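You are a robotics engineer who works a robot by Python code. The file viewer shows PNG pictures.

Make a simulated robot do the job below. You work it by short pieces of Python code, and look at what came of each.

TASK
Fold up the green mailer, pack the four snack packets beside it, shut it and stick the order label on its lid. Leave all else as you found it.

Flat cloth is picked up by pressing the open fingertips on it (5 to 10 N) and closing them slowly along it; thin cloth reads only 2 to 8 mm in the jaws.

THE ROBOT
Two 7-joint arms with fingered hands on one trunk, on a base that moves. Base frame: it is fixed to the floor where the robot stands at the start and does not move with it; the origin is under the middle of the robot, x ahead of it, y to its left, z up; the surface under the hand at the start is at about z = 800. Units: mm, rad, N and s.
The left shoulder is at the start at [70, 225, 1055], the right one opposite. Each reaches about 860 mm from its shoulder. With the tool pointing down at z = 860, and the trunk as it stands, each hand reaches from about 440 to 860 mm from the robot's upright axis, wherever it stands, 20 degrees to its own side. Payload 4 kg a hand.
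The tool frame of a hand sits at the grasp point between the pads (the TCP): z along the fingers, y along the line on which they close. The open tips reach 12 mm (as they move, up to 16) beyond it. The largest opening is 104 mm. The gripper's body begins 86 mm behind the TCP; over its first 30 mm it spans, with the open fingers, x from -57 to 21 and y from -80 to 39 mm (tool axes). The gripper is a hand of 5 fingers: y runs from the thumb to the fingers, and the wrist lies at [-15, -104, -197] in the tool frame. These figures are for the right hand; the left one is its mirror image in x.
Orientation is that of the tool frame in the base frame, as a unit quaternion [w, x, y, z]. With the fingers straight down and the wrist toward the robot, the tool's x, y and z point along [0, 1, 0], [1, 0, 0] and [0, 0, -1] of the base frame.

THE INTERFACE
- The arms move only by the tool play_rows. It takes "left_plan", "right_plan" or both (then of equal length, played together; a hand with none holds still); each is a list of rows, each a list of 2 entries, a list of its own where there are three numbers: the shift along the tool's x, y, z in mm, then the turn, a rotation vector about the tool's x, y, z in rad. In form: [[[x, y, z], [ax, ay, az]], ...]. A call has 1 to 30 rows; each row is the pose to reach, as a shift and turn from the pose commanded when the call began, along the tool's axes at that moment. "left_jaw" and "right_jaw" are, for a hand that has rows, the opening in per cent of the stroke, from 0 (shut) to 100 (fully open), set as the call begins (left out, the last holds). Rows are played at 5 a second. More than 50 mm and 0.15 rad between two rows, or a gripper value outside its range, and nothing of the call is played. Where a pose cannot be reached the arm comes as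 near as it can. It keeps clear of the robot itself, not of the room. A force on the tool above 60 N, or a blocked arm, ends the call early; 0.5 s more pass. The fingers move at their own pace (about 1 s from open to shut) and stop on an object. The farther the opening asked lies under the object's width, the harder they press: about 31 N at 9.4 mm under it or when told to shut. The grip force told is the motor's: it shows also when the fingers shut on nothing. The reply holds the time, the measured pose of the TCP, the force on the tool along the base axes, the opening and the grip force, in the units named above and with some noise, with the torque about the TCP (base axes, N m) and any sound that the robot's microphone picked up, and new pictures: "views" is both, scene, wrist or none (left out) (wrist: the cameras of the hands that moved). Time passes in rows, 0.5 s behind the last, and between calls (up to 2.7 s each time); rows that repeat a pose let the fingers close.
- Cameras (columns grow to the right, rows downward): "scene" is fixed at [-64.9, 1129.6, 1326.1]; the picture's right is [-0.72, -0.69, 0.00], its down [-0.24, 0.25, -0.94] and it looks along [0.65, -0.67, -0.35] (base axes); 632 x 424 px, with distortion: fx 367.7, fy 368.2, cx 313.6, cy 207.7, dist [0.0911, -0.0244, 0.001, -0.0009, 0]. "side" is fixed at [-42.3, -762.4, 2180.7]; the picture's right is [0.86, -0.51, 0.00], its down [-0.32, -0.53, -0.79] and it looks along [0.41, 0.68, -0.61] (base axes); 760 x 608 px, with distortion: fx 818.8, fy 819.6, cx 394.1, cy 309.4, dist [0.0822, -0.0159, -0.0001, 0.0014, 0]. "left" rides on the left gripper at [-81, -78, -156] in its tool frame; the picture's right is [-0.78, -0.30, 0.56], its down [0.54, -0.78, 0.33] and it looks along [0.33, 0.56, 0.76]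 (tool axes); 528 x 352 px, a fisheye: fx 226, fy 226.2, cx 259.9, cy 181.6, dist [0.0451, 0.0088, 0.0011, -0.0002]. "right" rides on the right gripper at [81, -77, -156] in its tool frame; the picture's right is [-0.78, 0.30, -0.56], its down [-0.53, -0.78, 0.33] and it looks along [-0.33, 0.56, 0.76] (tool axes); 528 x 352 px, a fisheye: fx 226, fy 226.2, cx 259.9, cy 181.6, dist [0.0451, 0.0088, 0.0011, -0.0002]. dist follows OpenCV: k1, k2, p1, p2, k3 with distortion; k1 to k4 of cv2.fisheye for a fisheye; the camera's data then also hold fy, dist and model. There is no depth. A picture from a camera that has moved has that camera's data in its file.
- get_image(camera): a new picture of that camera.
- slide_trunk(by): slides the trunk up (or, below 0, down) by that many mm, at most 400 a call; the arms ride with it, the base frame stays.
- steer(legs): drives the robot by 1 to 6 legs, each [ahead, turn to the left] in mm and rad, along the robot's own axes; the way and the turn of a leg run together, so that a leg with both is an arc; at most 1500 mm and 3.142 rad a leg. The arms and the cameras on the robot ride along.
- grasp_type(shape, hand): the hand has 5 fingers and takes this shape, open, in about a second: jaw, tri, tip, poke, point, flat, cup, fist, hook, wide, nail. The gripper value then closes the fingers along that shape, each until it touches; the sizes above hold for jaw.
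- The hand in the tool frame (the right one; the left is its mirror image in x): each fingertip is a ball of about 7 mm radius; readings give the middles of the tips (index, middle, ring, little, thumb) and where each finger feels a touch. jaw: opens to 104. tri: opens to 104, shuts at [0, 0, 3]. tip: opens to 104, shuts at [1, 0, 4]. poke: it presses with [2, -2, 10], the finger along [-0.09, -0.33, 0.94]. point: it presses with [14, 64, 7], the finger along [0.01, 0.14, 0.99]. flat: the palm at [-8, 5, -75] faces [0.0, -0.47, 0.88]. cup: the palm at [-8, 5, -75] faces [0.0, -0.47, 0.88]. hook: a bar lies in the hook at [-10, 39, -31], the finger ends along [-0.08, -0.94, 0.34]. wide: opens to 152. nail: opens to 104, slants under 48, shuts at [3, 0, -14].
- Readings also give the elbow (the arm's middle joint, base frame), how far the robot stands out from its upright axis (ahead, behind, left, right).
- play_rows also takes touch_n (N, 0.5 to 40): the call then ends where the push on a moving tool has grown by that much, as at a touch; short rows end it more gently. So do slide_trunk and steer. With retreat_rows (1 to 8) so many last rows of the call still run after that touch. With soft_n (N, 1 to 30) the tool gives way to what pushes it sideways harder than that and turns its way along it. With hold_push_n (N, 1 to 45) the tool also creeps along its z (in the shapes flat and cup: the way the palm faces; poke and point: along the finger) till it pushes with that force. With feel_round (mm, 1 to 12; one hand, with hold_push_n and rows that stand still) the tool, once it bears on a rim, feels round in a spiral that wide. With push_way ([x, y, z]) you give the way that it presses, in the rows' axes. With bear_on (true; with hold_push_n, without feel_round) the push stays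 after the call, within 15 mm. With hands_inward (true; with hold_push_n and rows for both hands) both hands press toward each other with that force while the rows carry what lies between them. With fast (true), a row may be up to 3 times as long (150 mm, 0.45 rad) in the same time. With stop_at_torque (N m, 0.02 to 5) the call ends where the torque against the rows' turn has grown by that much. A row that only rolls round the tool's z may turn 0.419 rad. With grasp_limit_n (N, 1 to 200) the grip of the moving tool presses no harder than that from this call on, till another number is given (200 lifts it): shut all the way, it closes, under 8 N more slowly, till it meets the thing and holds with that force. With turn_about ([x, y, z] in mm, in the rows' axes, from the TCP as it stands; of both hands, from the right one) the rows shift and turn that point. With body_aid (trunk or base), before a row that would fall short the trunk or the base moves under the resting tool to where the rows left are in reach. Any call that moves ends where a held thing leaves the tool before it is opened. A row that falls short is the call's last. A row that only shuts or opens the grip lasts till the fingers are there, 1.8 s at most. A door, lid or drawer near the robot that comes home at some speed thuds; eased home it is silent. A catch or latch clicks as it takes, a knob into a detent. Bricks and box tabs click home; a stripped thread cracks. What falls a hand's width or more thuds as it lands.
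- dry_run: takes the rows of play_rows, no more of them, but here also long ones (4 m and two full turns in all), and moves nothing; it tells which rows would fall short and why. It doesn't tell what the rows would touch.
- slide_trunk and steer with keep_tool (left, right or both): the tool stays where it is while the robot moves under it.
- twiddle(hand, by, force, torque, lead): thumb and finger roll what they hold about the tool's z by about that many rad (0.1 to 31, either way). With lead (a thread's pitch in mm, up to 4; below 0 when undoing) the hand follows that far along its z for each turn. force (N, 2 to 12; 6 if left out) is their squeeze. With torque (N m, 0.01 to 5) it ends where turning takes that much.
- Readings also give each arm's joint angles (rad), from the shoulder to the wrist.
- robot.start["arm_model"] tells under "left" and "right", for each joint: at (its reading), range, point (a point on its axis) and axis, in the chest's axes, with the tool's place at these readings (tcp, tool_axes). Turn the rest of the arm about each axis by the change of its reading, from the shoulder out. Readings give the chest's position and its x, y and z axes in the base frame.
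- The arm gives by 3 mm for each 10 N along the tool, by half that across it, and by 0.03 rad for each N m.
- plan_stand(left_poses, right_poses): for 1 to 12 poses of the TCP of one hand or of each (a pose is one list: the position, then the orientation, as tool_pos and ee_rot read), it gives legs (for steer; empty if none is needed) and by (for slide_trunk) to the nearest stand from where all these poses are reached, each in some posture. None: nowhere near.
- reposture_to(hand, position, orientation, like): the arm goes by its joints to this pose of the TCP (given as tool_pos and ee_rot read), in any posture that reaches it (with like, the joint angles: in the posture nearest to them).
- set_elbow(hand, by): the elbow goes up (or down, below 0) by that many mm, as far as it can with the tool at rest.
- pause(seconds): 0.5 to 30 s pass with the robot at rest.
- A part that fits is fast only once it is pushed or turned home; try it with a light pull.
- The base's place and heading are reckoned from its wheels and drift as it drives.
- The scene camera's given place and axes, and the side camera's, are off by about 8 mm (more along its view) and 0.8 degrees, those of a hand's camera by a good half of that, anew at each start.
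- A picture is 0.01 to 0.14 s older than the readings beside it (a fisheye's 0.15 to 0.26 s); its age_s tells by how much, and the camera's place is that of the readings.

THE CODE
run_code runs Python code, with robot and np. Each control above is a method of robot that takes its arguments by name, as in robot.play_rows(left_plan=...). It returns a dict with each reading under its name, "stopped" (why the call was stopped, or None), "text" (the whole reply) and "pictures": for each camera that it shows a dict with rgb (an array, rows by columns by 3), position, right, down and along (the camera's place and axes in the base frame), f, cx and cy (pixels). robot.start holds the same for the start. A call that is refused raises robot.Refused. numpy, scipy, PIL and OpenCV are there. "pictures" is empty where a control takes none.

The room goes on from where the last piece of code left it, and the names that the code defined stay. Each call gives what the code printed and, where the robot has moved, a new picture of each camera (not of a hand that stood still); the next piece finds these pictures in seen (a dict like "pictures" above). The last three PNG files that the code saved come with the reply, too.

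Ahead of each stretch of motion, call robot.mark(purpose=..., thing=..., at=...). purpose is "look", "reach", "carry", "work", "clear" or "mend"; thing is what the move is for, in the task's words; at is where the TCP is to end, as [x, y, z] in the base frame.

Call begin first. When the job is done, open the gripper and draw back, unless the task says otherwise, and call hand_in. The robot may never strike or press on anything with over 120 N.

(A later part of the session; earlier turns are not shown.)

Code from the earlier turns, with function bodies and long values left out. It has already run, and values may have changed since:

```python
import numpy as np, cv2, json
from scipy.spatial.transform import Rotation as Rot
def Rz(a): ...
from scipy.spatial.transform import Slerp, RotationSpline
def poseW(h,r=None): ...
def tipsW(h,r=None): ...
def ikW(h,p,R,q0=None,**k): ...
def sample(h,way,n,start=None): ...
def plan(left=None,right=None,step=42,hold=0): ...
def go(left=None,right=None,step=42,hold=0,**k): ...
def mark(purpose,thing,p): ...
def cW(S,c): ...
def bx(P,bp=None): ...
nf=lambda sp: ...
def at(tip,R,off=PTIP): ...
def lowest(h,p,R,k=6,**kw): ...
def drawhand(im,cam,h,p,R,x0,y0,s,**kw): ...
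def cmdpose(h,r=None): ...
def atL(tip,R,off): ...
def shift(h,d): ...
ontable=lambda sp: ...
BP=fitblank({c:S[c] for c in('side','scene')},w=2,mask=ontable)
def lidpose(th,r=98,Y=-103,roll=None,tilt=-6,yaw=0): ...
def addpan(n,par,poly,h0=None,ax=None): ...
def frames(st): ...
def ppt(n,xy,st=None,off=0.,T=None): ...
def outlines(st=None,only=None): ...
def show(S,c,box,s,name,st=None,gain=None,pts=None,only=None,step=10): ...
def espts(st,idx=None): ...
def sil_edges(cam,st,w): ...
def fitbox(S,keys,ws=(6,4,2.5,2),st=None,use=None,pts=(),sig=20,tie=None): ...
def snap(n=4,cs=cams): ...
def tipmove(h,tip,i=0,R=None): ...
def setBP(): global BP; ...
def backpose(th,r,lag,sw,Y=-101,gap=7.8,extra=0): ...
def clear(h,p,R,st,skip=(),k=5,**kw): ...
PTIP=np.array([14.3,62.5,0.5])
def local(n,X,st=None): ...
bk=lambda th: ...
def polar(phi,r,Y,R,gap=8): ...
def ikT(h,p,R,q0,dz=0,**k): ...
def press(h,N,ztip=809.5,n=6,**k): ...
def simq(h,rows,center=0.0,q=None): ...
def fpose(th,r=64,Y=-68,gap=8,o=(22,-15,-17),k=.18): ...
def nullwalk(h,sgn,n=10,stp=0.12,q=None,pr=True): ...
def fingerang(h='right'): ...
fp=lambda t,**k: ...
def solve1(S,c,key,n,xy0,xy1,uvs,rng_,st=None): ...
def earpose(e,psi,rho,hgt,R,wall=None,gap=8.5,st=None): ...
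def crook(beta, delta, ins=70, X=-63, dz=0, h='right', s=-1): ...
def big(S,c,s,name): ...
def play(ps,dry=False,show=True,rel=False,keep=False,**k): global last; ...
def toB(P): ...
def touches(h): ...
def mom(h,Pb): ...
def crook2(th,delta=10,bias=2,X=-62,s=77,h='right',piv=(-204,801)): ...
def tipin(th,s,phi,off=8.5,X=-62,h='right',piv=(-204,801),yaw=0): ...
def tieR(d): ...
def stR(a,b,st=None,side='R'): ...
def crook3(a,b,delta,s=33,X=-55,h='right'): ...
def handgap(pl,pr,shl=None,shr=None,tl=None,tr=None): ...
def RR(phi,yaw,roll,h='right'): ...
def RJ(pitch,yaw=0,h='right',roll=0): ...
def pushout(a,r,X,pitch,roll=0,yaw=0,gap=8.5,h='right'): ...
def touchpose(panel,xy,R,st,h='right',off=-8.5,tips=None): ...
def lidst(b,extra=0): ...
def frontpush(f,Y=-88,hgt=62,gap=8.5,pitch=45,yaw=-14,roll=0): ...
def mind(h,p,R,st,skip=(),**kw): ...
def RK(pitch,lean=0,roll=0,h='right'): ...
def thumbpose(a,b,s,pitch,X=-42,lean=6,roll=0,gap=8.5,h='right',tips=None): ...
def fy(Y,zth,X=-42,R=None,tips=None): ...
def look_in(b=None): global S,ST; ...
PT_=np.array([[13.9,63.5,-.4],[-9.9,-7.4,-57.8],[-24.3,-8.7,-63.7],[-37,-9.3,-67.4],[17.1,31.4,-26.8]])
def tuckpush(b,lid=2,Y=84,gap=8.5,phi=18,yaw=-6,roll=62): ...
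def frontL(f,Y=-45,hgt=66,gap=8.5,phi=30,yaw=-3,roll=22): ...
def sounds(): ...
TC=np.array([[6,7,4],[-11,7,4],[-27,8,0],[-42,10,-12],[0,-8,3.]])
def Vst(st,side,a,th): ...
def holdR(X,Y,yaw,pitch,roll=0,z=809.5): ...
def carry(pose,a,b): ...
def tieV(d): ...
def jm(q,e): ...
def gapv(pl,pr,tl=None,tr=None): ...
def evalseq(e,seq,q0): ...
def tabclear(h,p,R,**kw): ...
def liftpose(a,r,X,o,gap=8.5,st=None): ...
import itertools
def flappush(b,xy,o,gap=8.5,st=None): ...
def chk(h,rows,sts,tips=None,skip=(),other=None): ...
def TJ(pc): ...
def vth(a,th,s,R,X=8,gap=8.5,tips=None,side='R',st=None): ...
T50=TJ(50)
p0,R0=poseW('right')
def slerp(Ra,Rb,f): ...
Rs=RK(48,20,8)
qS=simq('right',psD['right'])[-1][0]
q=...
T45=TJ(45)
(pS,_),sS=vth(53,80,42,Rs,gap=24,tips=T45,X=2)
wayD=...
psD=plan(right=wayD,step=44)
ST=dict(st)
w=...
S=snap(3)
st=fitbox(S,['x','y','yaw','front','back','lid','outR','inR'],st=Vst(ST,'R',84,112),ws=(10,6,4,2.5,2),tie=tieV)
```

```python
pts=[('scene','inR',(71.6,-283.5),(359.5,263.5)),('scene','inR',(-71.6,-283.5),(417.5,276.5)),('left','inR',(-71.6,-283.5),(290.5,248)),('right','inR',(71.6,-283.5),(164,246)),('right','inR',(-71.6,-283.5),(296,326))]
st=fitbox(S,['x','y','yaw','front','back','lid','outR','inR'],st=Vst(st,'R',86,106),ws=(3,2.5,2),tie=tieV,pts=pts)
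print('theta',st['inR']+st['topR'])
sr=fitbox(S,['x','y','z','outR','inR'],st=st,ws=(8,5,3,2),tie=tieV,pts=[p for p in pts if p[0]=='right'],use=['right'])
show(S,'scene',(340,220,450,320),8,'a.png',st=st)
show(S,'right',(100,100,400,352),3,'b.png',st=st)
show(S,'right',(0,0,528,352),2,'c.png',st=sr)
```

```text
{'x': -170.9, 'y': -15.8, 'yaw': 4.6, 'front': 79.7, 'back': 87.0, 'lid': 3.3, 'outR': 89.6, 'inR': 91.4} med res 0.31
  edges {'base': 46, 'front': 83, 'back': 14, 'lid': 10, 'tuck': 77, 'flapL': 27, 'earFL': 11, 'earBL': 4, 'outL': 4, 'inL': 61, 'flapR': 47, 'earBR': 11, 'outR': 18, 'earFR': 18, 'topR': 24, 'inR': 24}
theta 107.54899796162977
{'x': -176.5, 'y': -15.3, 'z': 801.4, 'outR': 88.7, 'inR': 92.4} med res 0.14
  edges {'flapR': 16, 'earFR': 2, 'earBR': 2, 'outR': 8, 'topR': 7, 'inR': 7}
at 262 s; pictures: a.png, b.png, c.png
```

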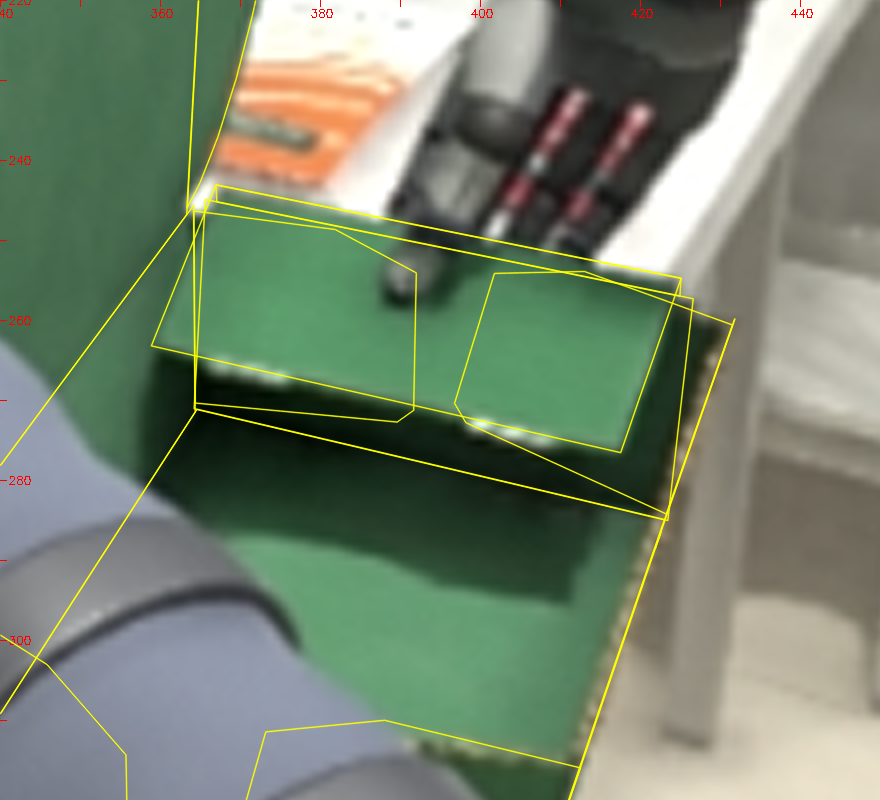

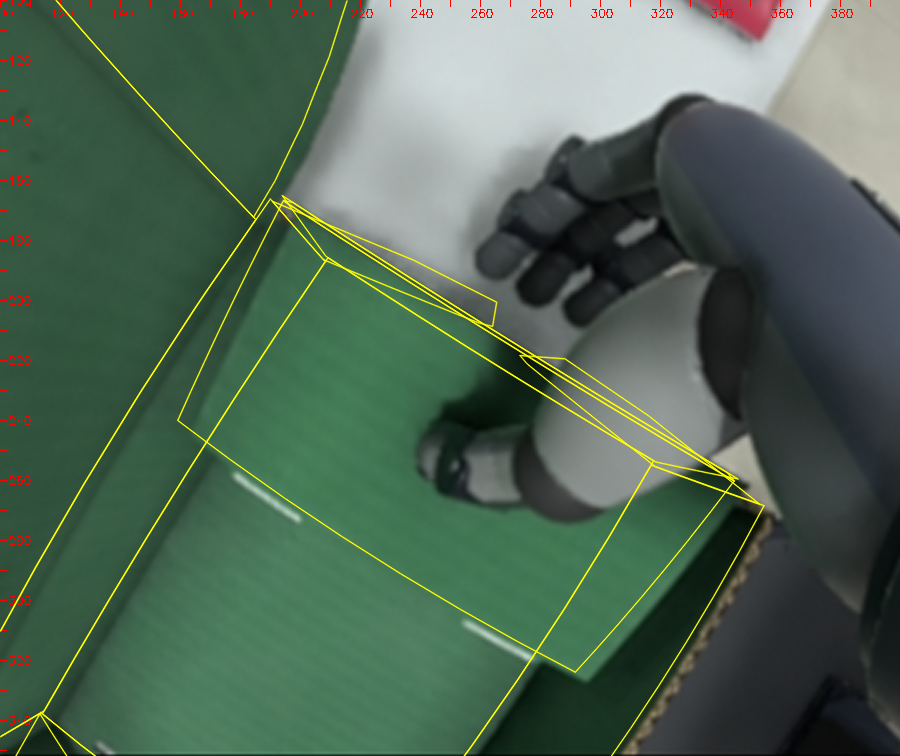

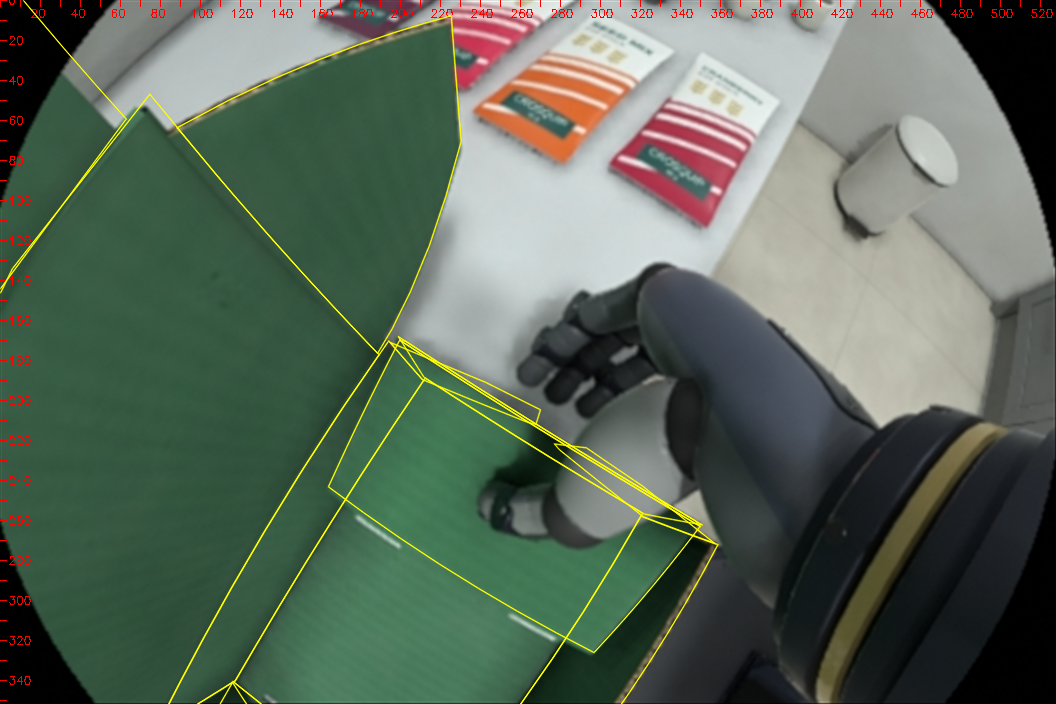

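```python
ST=dict(st);setBP()
pl,Rl=poseW('left');pr,Rr=poseW('right')
tb=toB(tipsW('right'));print(tb.round(1))
def dB(v): return Rz(BP[2])@np.array(v,float)
Rk=RK(67,23,3)
T38=TJ(38)
pR=at(bx([tb[0,0]+1,-127.0,861]),Rk,T38[0]);print(toB(pR[0]+T38@Rk.T).round(1))
mark('work','green mailer: hold right side wall against the ears',pR[0])
ps={'left':sample('left',[(pl+dB([-11,0,0]),Rl)],3)+[(pl+dB([-11,0,0]),Rl)]*2,'right':[(pr,Rr)]+sample('right',[(pr*.6+pR[0]*.4,Rk),pR],4)}
play(ps,rel=True,show=2,right_jaw=38)
print(touches('right'),touches('left'),toB(tipsW('right')).round(0))
S=snap(3)
st=fitbox(S,['x','y','yaw','front','back','lid','outR','inR'],st={**Vst(ST,'R',90,116),'back':90},ws=(5,3,2.5,2),tie=tieV)
print('theta',st['inR']+st['topR'])
show(S,'scene',(340,220,450,320),8,'a.png',st=st)
show(S,'left',(150,100,450,330),3,'b.png',st=st)
```

```text
[[  18.4 -140.1  867.3]
 [   2.8 -141.4  859.8]
 [ -13.6 -144.9  855.9]
 [ -31.9 -149.9  860.7]
 [   0.9  -84.5  885.5]]
[[  19.4 -127.   861. ]
 [   2.8 -128.   854.5]
 [ -13.3 -130.9  850.4]
 [ -31.6 -138.6  855.7]
 [   0.6  -77.5  878.1]]
t 264.5 stopped: None {'left_touch': [None, None, None, None, [-22.7, 28.7, -19.4]], 'right_touch': [[5.9, 18.5, 5.8], [-10.7, 18.3, 6.1], None, None, [-1.3, -20.3, 7.0]]}
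  left point p [-160.8  160.3  992.5] ypr [ -2.5 -47.7 -76.6] F [0.2 0.1 0.2] w 95.6 g 0.1 q [ 1.13  0.93 -0.98  1.53  2.02 -1.12  1.32]
    tips [[-108.8, 154.8, 955.9], [-121.9, 180.4, 985.3]]
  right jaw p [-155.2 -119.3  869.7] ypr [-73.2 -19.6  25.9] F [ 0.8 -0.2  0.8] w 34.1 g 1.3 q [ 1.57  0.61 -1.7   1.85  1.04 -1.53  2.8 ]
    tips [[-142.2, -138.6, 860.4], [-161.2, -95.2, 874.9]]
{0: [18.6, -118.9, 861.0], 1: [3.5, -119.4, 854.0], 4: [4.7, -83.0, 870.0]} {4: [64.6, 183.5, 989.2]} [[  19. -125.  860.]
 [   4. -126.  853.]
 [ -14. -126.  851.]
 [ -31. -131.  855.]
 [   3.  -80.  875.]]
{'x': -174.9, 'y': -14.9, 'yaw': 6.5, 'front': 82.2, 'back': 88.3, 'lid': 3.1, 'outR': 88.5, 'inR': 168.7} med res 0.21
  edges {'base': 47, 'front': 72, 'back': 20, 'lid': 29, 'tuck': 76, 'flapL': 25, 'earBL': 3, 'outL': 4, 'inL': 54, 'flapR': 55, 'earBR': 13, 'outR': 33, 'inR': 30, 'earFL': 5, 'earFR': 11, 'topR': 22}
theta 198.52786213250184
at 265 s; pictures: scene, right, left, side, a.png, b.png
```

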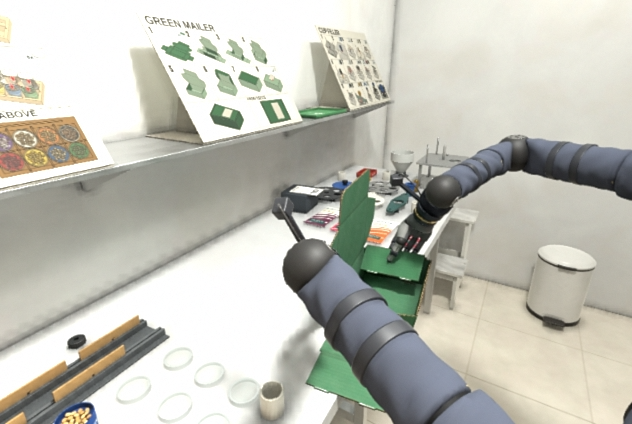

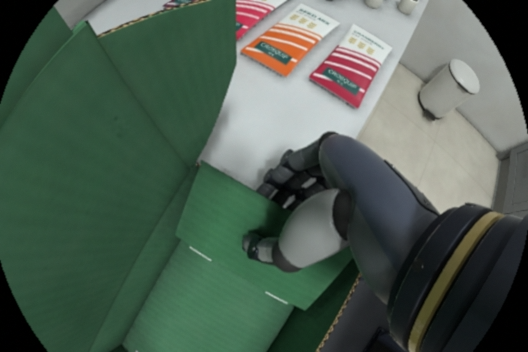

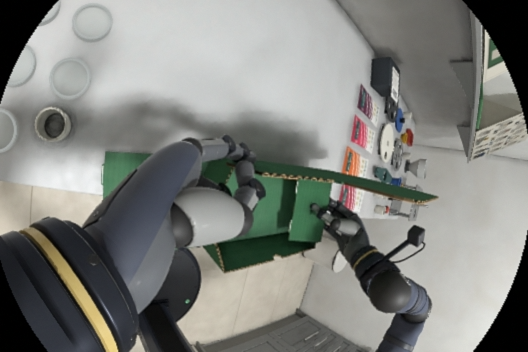

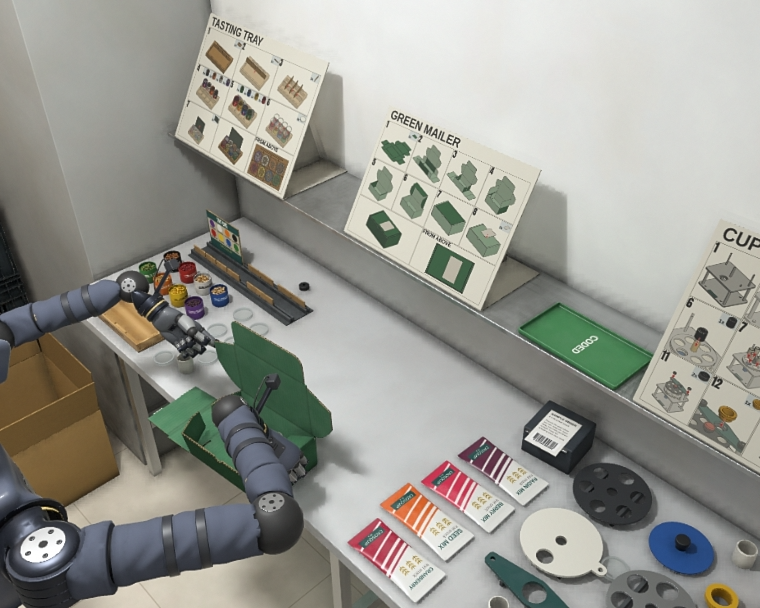

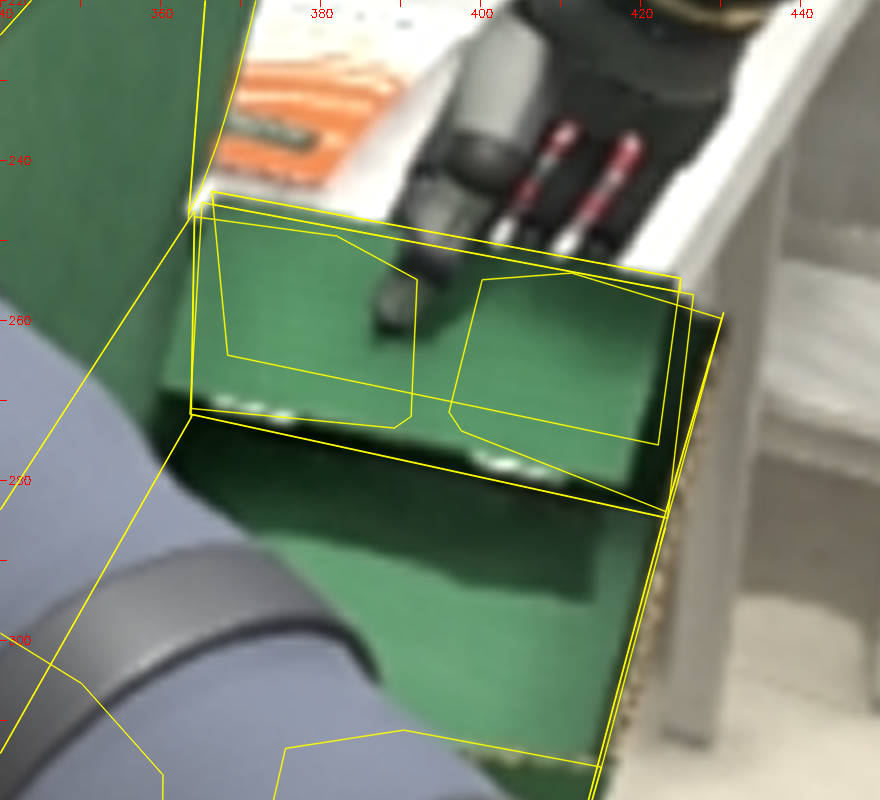

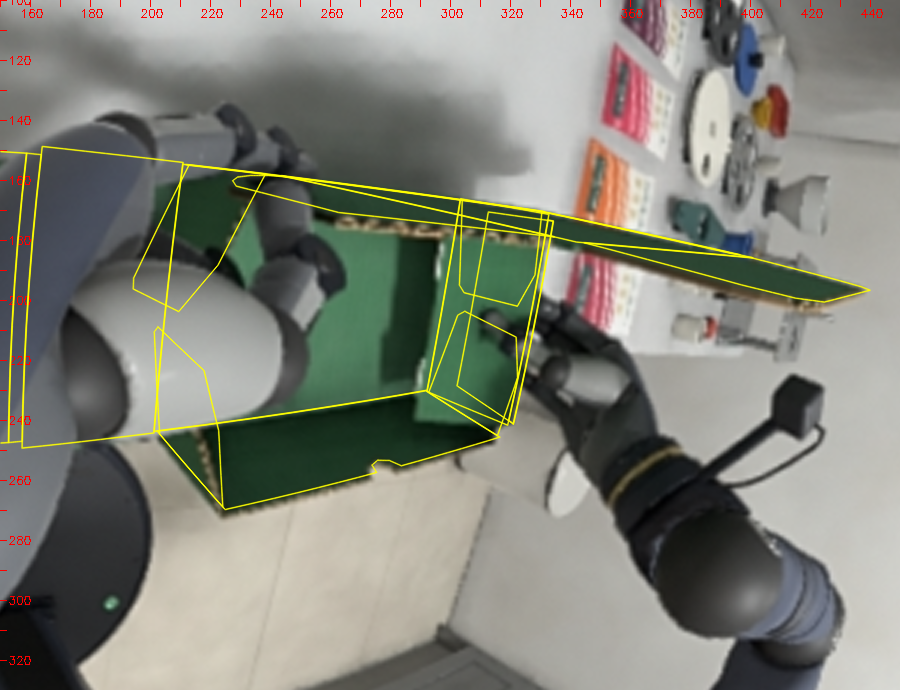

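```python
def fitV(S,st,corners,keys=('x','y','yaw','front','back','lid'),side='R'):
    sy=-1 if side=='R' else 1
    s1=fitbox(S,list(keys),st=st,ws=(6,4,2.5,2))
    pts=[(c,'in'+side,(x*71.6,sy*283.5),uv) for c,x,uv in corners]
    s2=fitbox(S,['in'+side],st=s1,ws=(0,),pts=pts,tie=tieV,sig=100);print('theta',round(s2['in'+side]+s2['top'+side],1));return s2
st=fitV(S,Vst(st,'R',90,118),[('scene',1,(360,268.8)),('scene',-1,(418.3,280.5)),('left',-1,(288,239.5))])
ST=dict(st);setBP()
pl,Rl=poseW('left');print(toB(tipsW('left')).round(0),toB(tipsW('right')).round(0))
oE=dict(hgt=66,phi=25,yaw=-6,roll=22)
wayE=[(pl+dB([4,36,0]),Rl),atL(bx([35,222,942]),RR(19,2,38,'left'),PTIP),atL(bx([-72,188,905]),RR(24,-3,27,'left'),PTIP),atL(bx([-122,95,880]),RR(25,-5,22,'left'),PTIP),atL(bx([-120,-10,871]),RR(25,-6,22,'left'),PTIP),frontL(81,Y=-72,gap=17,**oE)]
psE=plan(left=wayE,step=46)
chk('left',psE['left'],ST,tips=PT_)
p,R=frontL(91,Y=-72,**oE);print(clear('left',p,R,{**ST,'front':91},tips=PT_),handgap((p,R),poseW('right'),tl=PT_))
```

```text
{'x': -174.7, 'y': -15.2, 'yaw': 6.5, 'front': 82.2, 'back': 88.3, 'lid': 3.1} med res 0.22
  edges {'base': 50, 'front': 70, 'back': 26, 'lid': 29, 'tuck': 76, 'flapL': 24, 'earBL': 3, 'outL': 4, 'inL': 54, 'flapR': 55, 'earBR': 24, 'outR': 25, 'earFL': 3, 'earFR': 11, 'topR': 21, 'inR': 23}
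{'inR': 101.9} med res 0.54
  edges {}
theta 119.9
[[  85.  161.  956.]
 [  41.  230. 1000.]
 [  30.  241.  993.]
 [  23.  248.  986.]
 [  75.  188.  985.]] [[  18. -126.  860.]
 [   3. -127.  853.]
 [ -14. -127.  851.]
 [ -32. -131.  855.]
 [   4.  -81.  875.]]
0 [ 88. 183. 955.] jm 0.82 tip0/flapL 4 hands 272 (148, 109)
1 [ 73. 209. 950.] jm 0.81 tip0/flapL 22 hands 292 (143, 104)
2 [ 33. 223. 941.] jm 0.74 tip0/flapL 54 hands 296 (134, 97)
3 [-10. 221. 927.] jm 0.54 tip0/flapL 90 hands 287 (121, 105)
4 [-50. 205. 913.] jm 0.37 tip0/earFL 76 hands 271 (117, 140)
5 [-82. 179. 900.] jm 0.24 tip0/earFL 54 hands 250 (120, 181)
6 [-106.  144.  889.] jm 0.16 tip0/front 24 hands 223 (126, 218)
7 [-121.  105.  880.] jm 0.11 tip0/front 25 hands 194 (129, 214)
8 [-124.   62.  876.] jm 0.13 tip0/front 28 hands 160 (125, 221)
9 [-122.   20.  873.] jm 0.07 tip0/front 27 hands 127 (118, 250)
10 [-118.  -23.  869.] jm 0.01 tip0/front 23 hands 95 (108, 280)
11 [-110.  -54.  865.] jm -0.00 f0/front 15 hands 72 (97, 301)
12 [-105.  -71.  863.] jm 0.00 f0/front 10 hands 56 (90, 312)
[ 1.12  0.42 -1.3   2.11  0.96 -1.18  3.  ]
tip0/front 1 f0/front 1 tip0/inR 6 f0/inR 16 thtip/front 22 th/wrist 49
at 265 s; pictures: none, as the robot has not moved
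```

```python
qE=simq('left',psE['left'][:9])[-1][0]
out=[]
for o in itertools.product((10,18,26,34),(-4,2,8),(10,25,40,55)):
    p,R=frontL(91,Y=-72,hgt=66,phi=o[0],yaw=o[1],roll=o[2])
    q,e,_,_=ikW('left',p,R,qE)
    c=mind('left',p,R,{**ST,'front':91},tips=PT_,skip=[('tip0','front')])
    out.append((jm(q,e),o,q,c,gapv((p,R),poseW('right'),tl=PT_)))
out.sort(key=lambda a:-a[0])
for x in out[:24]: print(round(x[0],2),x[1],x[2],round(x[3][0],1),x[3][1],round(x[4]))
```

```text
0.58 (10, 8, 10) [ 1.02  0.53 -1.16  1.85  1.59 -0.94  2.42] -7.2 f0/front 58
0.57 (18, 8, 25) [ 1.    0.49 -1.12  1.94  1.32 -1.06  2.42] -5.3 f0/front 56
0.56 (10, 8, 25) [ 0.91  0.55 -1.1   1.96  1.37 -0.9   2.31] -6.8 f0/front 64
0.55 (34, 8, 40) [ 1.15  0.4  -1.24  1.96  1.17 -1.26  2.42] -4.2 f0/front 24
0.51 (26, 8, 40) [ 1.01  0.46 -1.14  2.01  1.13 -1.16  2.35] -4.6 f0/front 51
0.49 (26, 8, 25) [ 1.11  0.43 -1.18  1.91  1.32 -1.18  2.51] -4.6 f0/front 46
0.49 (34, 2, 40) [ 1.04  0.35 -1.16  2.03  0.98 -1.37  2.51] -2.0 f0/front 21
0.48 (10, 8, 40) [ 0.81  0.57 -1.08  2.03  1.17 -0.83  2.17] -6.4 f0/front 66
0.48 (18, 8, 40) [ 0.89  0.51 -1.09  2.03  1.13 -1.02  2.26] -5.3 f0/front 64
0.48 (10, 2, 25) [ 0.74  0.47 -0.94  2.03  1.12 -1.04  2.44] -1.9 f0/front 64
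0.47 (18, 2, 25) [ 0.84  0.42 -0.97  2.02  1.09 -1.2   2.53] -1.8 f0/front 57
0.46 (34, 8, 55) [ 1.06  0.45 -1.22  2.05  1.01 -1.2   2.23] -4.5 f0/front 25
0.45 (18, 8, 10) [ 1.11  0.47 -1.19  1.83  1.54 -1.07  2.55] -5.3 f0/front 48
0.45 (10, 8, 55) [ 0.74  0.61 -1.1   2.07  1.   -0.7   2.01] -6.2 f0/front 66
0.44 (26, 2, 40) [ 0.88  0.39 -1.05  2.07  0.92 -1.28  2.43] -2.1 f0/front 48
0.44 (34, -4, 40) [ 0.93  0.29 -1.1   2.08  0.78 -1.49  2.56] 0.1 f0/front 19
0.44 (26, 8, 55) [ 0.92  0.51 -1.14  2.08  0.97 -1.07  2.15] -4.8 f0/front 53
0.43 (18, -4, 25) [ 0.68  0.31 -0.85  2.08  0.87 -1.34  2.56] 0.4 f0/front 58
0.43 (18, 8, 55) [ 0.81  0.56 -1.1   2.08  0.97 -0.9   2.08] -5.4 f0/front 66
0.42 (10, -4, 25) [ 0.56  0.34 -0.78  2.1   0.89 -1.2   2.47] 0.4 f0/front 65
0.42 (18, 2, 40) [ 0.74  0.43 -0.96  2.1   0.91 -1.15  2.34] -2.1 f0/front 65
0.42 (10, 2, 40) [ 0.63  0.48 -0.92  2.1   0.93 -0.97  2.26] -2.2 f0/front 66
0.41 (34, 8, 25) [ 1.25  0.37 -1.28  1.85  1.36 -1.26  2.59] -3.8 f0/front 29
0.41 (10, 2, 10) [ 0.89  0.5  -1.03  1.94  1.35 -1.01  2.59] -2.3 f0/front 59
at 265 s; pictures: none, as the robot has not moved
```

```python
oE=dict(hgt=66,phi=17,yaw=-3,roll=32)
wayE=[(pl+dB([4,36,0]),Rl),atL(bx([35,222,942]),RR(15,4,42,'left'),PTIP),atL(bx([-72,188,905]),RR(16,2,38,'left'),PTIP),atL(bx([-122,95,880]),RR(17,0,34,'left'),PTIP),atL(bx([-120,-10,871]),RR(17,-2,32,'left'),PTIP),frontL(81,Y=-74,gap=17,**oE)]
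psE=plan(left=wayE,step=46)
J=[round(jm(q,e),2) for q,e,_ in simq('left',psE['left'])];C=[mind('left',p,R,ST,tips=PT_) for p,R in psE['left']]
print(J,[round(c[0]) for c in C])
assert min(J)>.15 and min(c[0] for c in C[1:])>4
mark('reach','green mailer: front wall',wayE[-1][0])
play(psE,rel=True,show=2)
S=snap(3)
st=fitbox(S,['x','y','yaw','front','back','lid'],st={**ST,'back':85},ws=(8,5,3,2))
show(S,'scene',(300,160,450,360),5,'a.png',st=st)
show(S,'left',(0,0,528,352),2,'b.png',st=st)
```

```text
[0.82, 0.78, 0.75, 0.58, 0.42, 0.28, 0.18, 0.12, 0.12, 0.16, 0.23, 0.24, 0.23] [4, 24, 57, 91, 74, 52, 23, 24, 27, 25, 21, 14, 9]
Traceback (most recent call last):
  File "code156", line 6, in <module>
    assert min(J)>.15 and min(c[0] for c in C[1:])>4
           ^^^^^^^^^^^^^^^^^^^^^^^^^^^^^^^^^^^^^^^^^
AssertionError
at 265 s; pictures: none, as the robot has not moved
```

```python
wayE=[(pl+dB([4,36,0]),Rl),atL(bx([35,222,942]),RR(15,4,42,'left'),PTIP),atL(bx([-66,184,908]),RR(16,4,38,'left'),PTIP),atL(bx([-114,95,882]),RR(17,3,35,'left'),PTIP),atL(bx([-114,-10,871]),RR(17,0,33,'left'),PTIP),frontL(81,Y=-74,gap=17,**oE)]
psE=plan(left=wayE,step=46)
Q_=simq('left',psE['left']);J=[round(jm(q,e),2) for q,e,_ in Q_];C=[mind('left',p,R,ST,tips=PT_) for p,R in psE['left']]
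print(J,[round(c[0]) for c in C],Q_[int(np.argmin(J))][0])
assert min(J)>.1 and min(c[0] for c in C[1:])>4
mark('reach','green mailer: front wall',wayE[-1][0])
play(psE,rel=True,show=2)
S=snap(3)
st=fitbox(S,['x','y','yaw','front','back','lid'],st={**ST,'back':85},ws=(8,5,3,2))
show(S,'scene',(300,160,450,360),5,'a.png',st=st)
show(S,'left',(0,0,528,352),2,'b.png',st=st)
```

```text
[0.82, 0.78, 0.76, 0.6, 0.45, 0.33, 0.23, 0.18, 0.18, 0.21, 0.26, 0.25, 0.22] [4, 23, 56, 89, 71, 47, 17, 16, 18, 17, 15, 12, 9] [ 0.92  1.16 -1.13  2.33  1.48 -0.76  2.15]
t 267.6 stopped: None {'right_touch': [[6.2, 17.5, 5.2], None, None, None, [-2.7, -20.9, 6.7]]}
  left point p [-317.8 -108.3  910.2] ypr [ 14.9 -58.  -72.1] F [ 0.4  0.5 -0.2] w 95.6 g 0.0 q [ 0.95  0.51 -1.24  2.16  0.83 -1.02  2.78]
    tips [[-273.7, -101.1, 864.6], [-286.7, -79.5, 897.2]]
  right jaw p [-155.4 -119.5  869.9] ypr [-73.2 -19.6  26. ] F [-0.4 -0.7  2.7] w 34.5 g 0.7 q [ 1.56  0.61 -1.7   1.85  1.03 -1.53  2.8 ]
    tips [[-142.3, -138.8, 860.6], [-161.4, -95.4, 875.6]]
{'x': -175.5, 'y': -14.4, 'yaw': 6.4, 'front': 82.4, 'back': 80.8, 'lid': 4.9} med res 0.30
  edges {'base': 34, 'front': 49, 'back': 19, 'lid': 8, 'tuck': 74, 'flapL': 45, 'earBL': 11, 'inL': 48, 'flapR': 64, 'earBR': 19, 'outR': 13, 'earFL': 9, 'outL': 18, 'earFR': 12, 'topR': 19, 'inR': 22}
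at 268 s; pictures: scene, left, side, a.png, b.png
```

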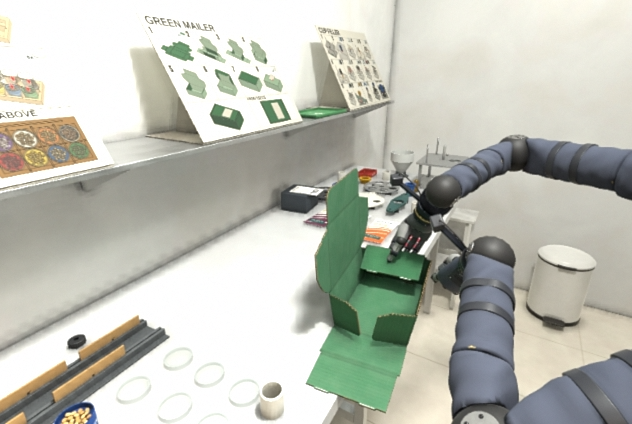

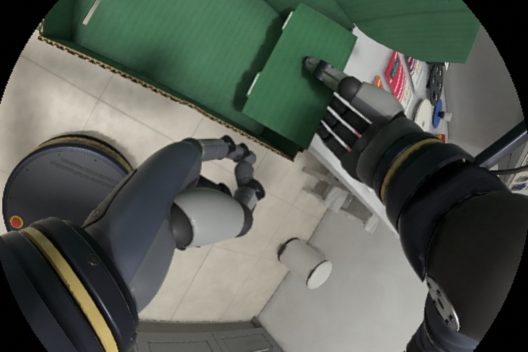

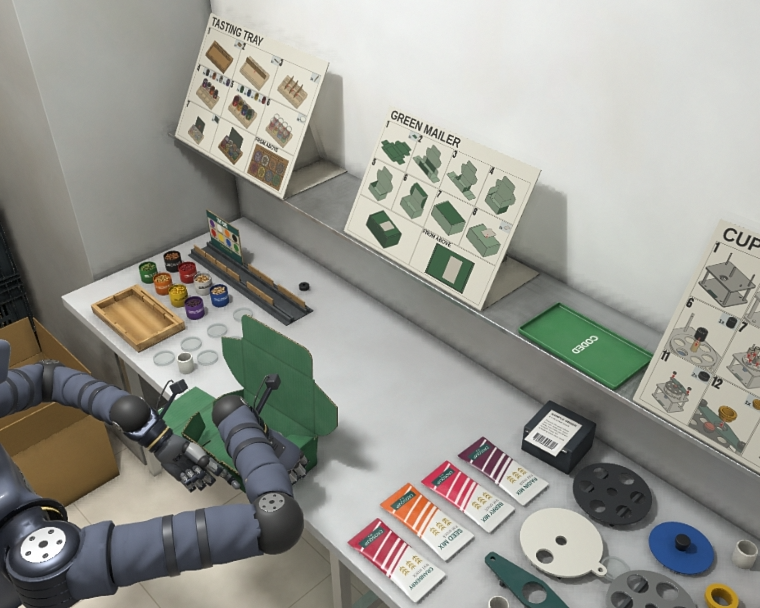

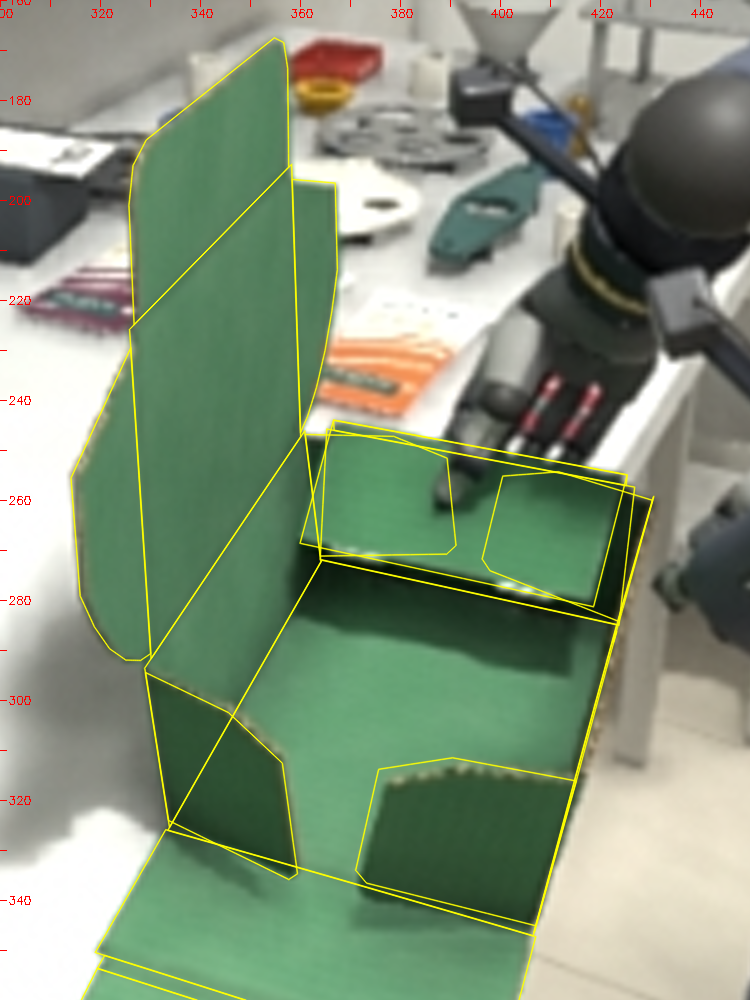

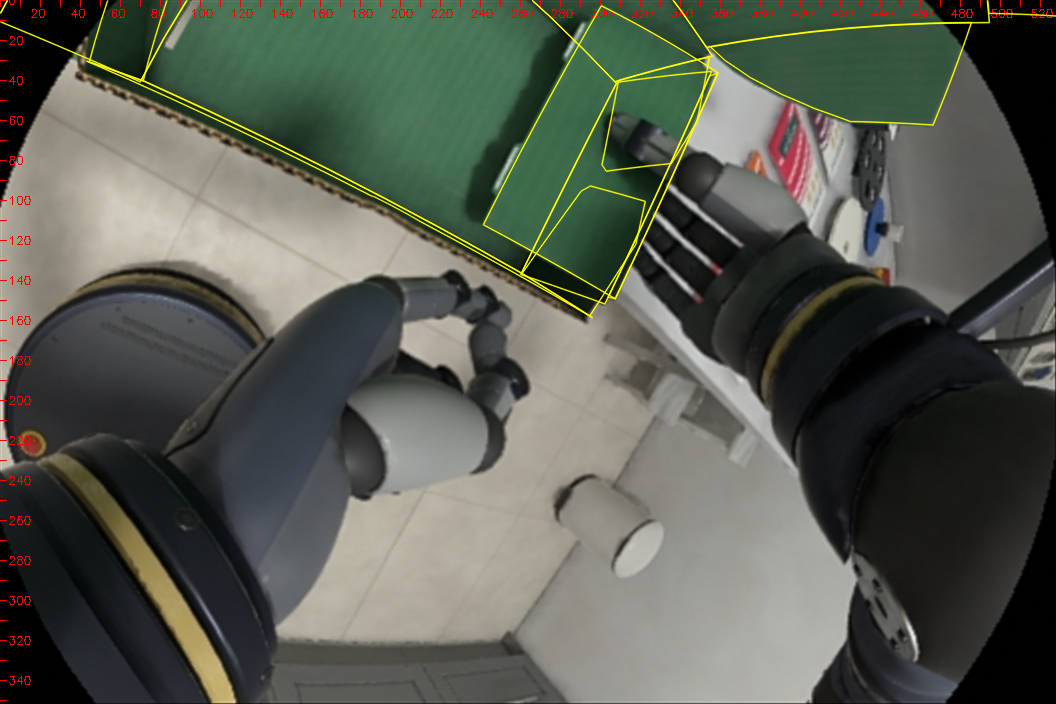

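```python
ST=dict(st);setBP()
w=[frontL(85,Y=-74,**oE),frontL(91.5,Y=-74,**oE)]
mark('work','green mailer: push front wall upright',w[-1][0])
go(left=w,step=8,rel=True,show=2)
print(touches('left'),touches('right'))
S=snap(3)
st=fitbox(S,['x','y','yaw','front','back','lid'],st={**ST,'front':90},ws=(6,4,3,2))
show(S,'scene',(300,160,450,360),5,'a.png',st=st)
show(S,'left',(0,0,400,200),3,'b.png',st=st)
```

```text
t 268.7 stopped: None {'left_touch': [[-18.9, 65.5, -16.7], None, None, None, None], 'right_touch': [[5.8, 18.1, 6.4], None, None, None, [-2.2, -20.5, 8.0]]}
  left point p [-294.  -101.   912.7] ypr [ 15.4 -58.2 -72.2] F [-1.2  0.6 -1.1] w 95.6 g 0.0 q [ 0.97  0.52 -1.22  2.11  0.9  -1.    2.72]
    tips [[-251.6, -93.8, 865.2], [-263.2, -71.9, 899.6]]
  right jaw p [-155.2 -119.4  870. ] ypr [-73.2 -19.6  25.9] F [ 1.8 -0.4  0.4] w 34.5 g 0.8 q [ 1.56  0.61 -1.7   1.85  1.03 -1.53  2.8 ]
    tips [[-142.2, -138.7, 860.7], [-160.3, -95.0, 876.3]]
{0: [-75.4, -54.3, 869.2]} {0: [19.2, -120.9, 860.9], 4: [6.0, -84.7, 869.2]}
{'x': -174.2, 'y': -14.2, 'yaw': 6.5, 'front': 89.2, 'back': 81.0, 'lid': 4.1} med res 0.20
  edges {'base': 39, 'front': 40, 'back': 18, 'lid': 10, 'tuck': 73, 'flapL': 44, 'earBL': 11, 'inL': 51, 'flapR': 66, 'earBR': 19, 'outR': 15, 'earFL': 2, 'outL': 18, 'earFR': 1, 'topR': 20, 'inR': 22}
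at 269 s; pictures: scene, left, side, a.png, b.png
```

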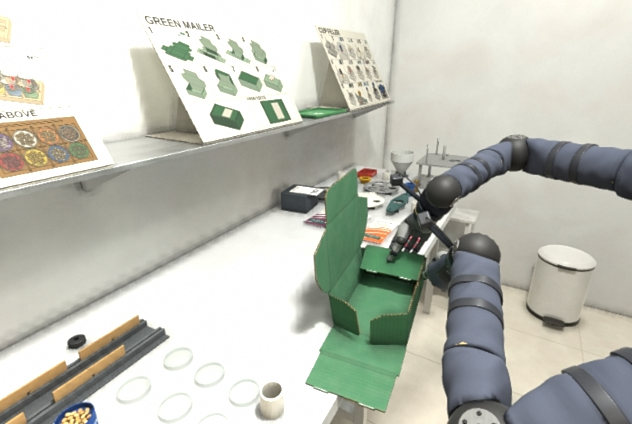

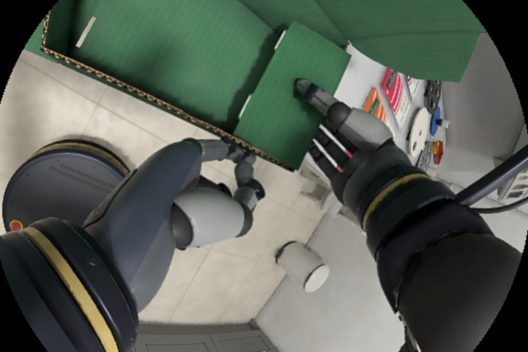

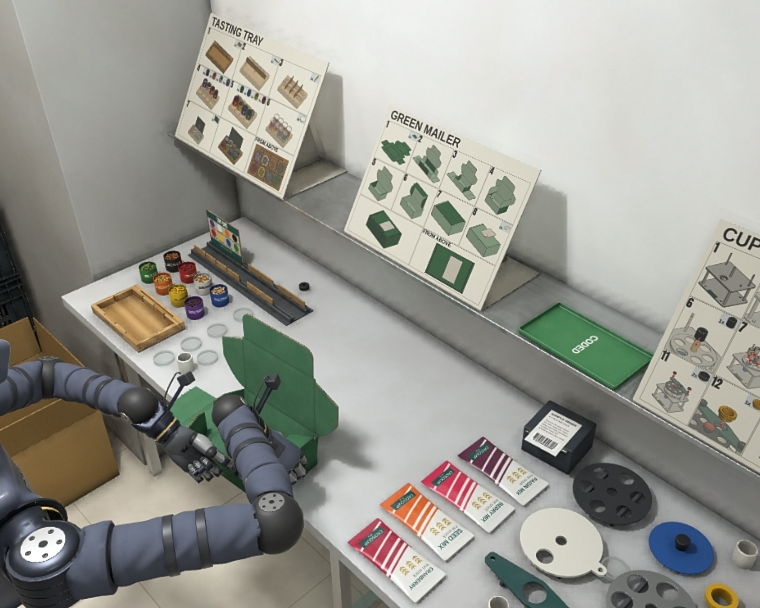

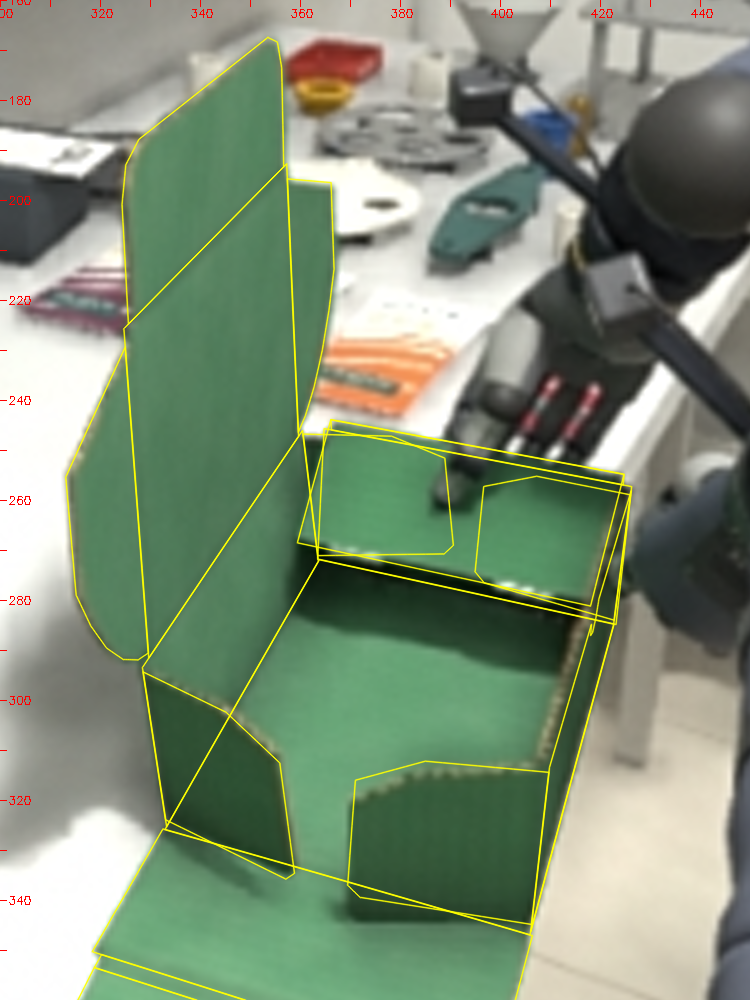

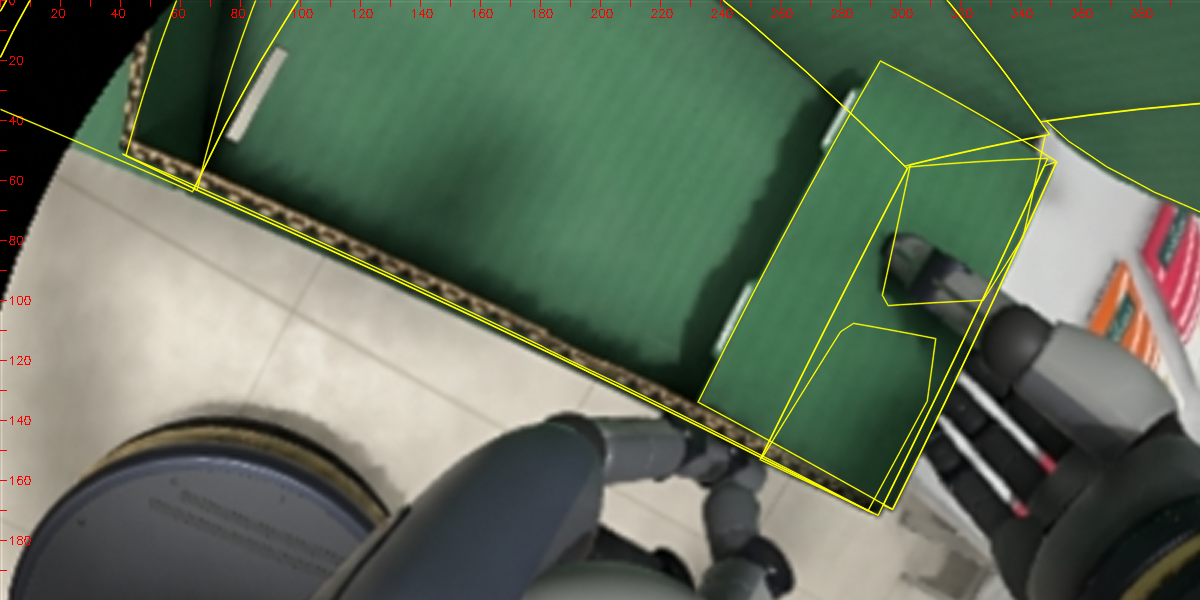

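```python
st['front']=91;ST=dict(st);setBP()
pl,Rl=poseW('left');pr,Rr=poseW('right')
oT=dict(Y=88,phi=18,yaw=-4,roll=58)
RT=RR(18,-4,58,'left')
wayF=[(pl+dB([-13,14,5]),Rl),atL(bx([-92,60,945]),RR(17,0,40,'left'),PTIP),atL(bx([-20,146,1040]),RR(18,0,50,'left'),PTIP),atL(bx([70,152,1085]),RR(18,-2,56,'left'),PTIP),atL(bx([128,128,1084]),RT,PTIP),tuckpush(81,lid=4,gap=20,**oT)[0]]
psF=plan(left=wayF,step=46)
chk('left',psF['left'],{**ST,'front':85},tips=PT_)
for b in (81,86,91):
    (p,R),s=tuckpush(b,lid=3,**oT);print(toB(p+R@(PTIP*[-1,1,1])),clear('left',p,R,s,tips=PT_),clear('right',pr,Rr,s,skip=('tip0','tip1','tip2','thtip','th','f0','f1','f2','tip3','f3','palm')))
```

```text
0 [-97. -54. 872.] jm 0.26 f0/front 5 hands 75 (91, 281)
1 [-100.  -21.  888.] jm 0.26 tip0/front 10 hands 90 (108, 257)
2 [-98.  16. 911.] jm 0.20 tip0/front 27 hands 103 (127, 231)
3 [-93.  51. 936.] jm 0.18 tip0/front 50 hands 122 (149, 230)
4 [-83.  85. 964.] jm 0.18 tip0/front 78 hands 140 (171, 215)
5 [-64. 114. 993.] jm 0.25 tip0/front 108 hands 159 (193, 192)
6 [ -37.  138. 1022.] jm 0.34 f0/flapL 129 hands 180 (217, 179)
7 [  -3.  150. 1052.] jm 0.46 tip0/flapL 104 hands 199 (245, 204)
8 [  37.  154. 1075.] jm 0.61 tip0/tuck 75 hands 218 (266, 224)
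9 [  81.  151. 1085.] jm 0.76 tip0/tuck 44 hands 224 (272, 231)
10 [ 122.  137. 1084.] jm 0.90 tip0/tuck 27 hands 225 (270, 229)
11 [ 129.  107. 1080.] jm 0.91 tip0/tuck 15 hands 202 (266, 225)
12 [ 127.   90. 1078.] jm 0.90 thtip/tuck 8 hands 187 (264, 223)
[ 1.34  0.76 -0.96  1.61  1.63 -1.04  1.67]
[ 118.27   88.73 1078.93] f0/tuck -1 tip0/tuck -1 thtip/tuck 14 f1/tuck 30 th/tuck 34 wrist/inR 66 wrist/topR 66 wrist/outR 74 wrist/front 74 cam/tuck 75
[  93.9    88.73 1081.43] f0/tuck -0 tip0/tuck -0 thtip/tuck 13 f1/tuck 31 th/tuck 33 cam/tuck 52 cam/lid 62 wrist/inR 66 wrist/topR 66 cam/flapR 68
[  69.41   88.73 1081.79] f0/tuck 0 tip0/tuck 0 thtip/tuck 13 f1/tuck 31 th/tuck 33 cam/tuck 28 cam/lid 45 cam/flapR 52 wrist/inR 66 wrist/topR 66
at 269 s; pictures: none, as the robot has not moved
```

```python
rowsL=[(pl,Rl)]*2+psF['left']
rowsR=[(pr+dB([0,2.5,0]),Rr)]*len(rowsL)
mark('reach','green mailer: tuck flap of the lid',wayF[-1][0])
play({'left':rowsL,'right':rowsR},rel=True,show=2)
print(touches('right'))
S=snap(3)
st=fitbox(S,['x','y','yaw','front','back','lid'],st={**ST,'front':86},ws=(6,4,3,2))
show(S,'scene',(300,160,450,360),5,'a.png',st=st)
show(S,'left',(100,50,500,352),3,'b.png',st=st)
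show(S,'side',(150,380,330,530),5,'c.png',st=st)
```

```text
t 272.1 stopped: None {'right_touch': [[4.8, 17.7, 5.9], None, None, None, [-2.3, -22.5, 7.2]]}
  left point p [-119.6   79.3 1100. ] ypr [  7.8 -33.4 -71.9] F [ 0.1  0.5 -0.4] w 0.0 g 0.1 q [ 1.35  0.75 -0.98  1.61  1.64 -1.03  1.66]
    tips [[-60.4, 82.4, 1076.8], [-83.1, 104.2, 1103.8]]
  right jaw p [-156.1 -116.1  870. ] ypr [-73.2 -19.6  25.8] F [-1.  -0.7  1.4] w 35.0 g 0.4 q [ 1.57  0.61 -1.7   1.85  1.04 -1.53  2.81]
    tips [[-143.1, -135.4, 860.6], [-161.9, -90.5, 876.1]]
{0: [16.1, -117.4, 861.0], 4: [3.3, -79.8, 870.5]}
{'x': -173.9, 'y': -12.4, 'yaw': 6.3, 'front': 82.9, 'back': 80.5, 'lid': 4.3} med res 0.21
  edges {'base': 26, 'front': 49, 'back': 18, 'lid': 9, 'tuck': 54, 'flapL': 45, 'earBL': 11, 'inL': 67, 'flapR': 34, 'earBR': 17, 'outR': 15, 'outL': 16, 'earFR': 3, 'topR': 12, 'inR': 12}
at 272 s; pictures: scene, left, side, a.png, b.png, c.png
```

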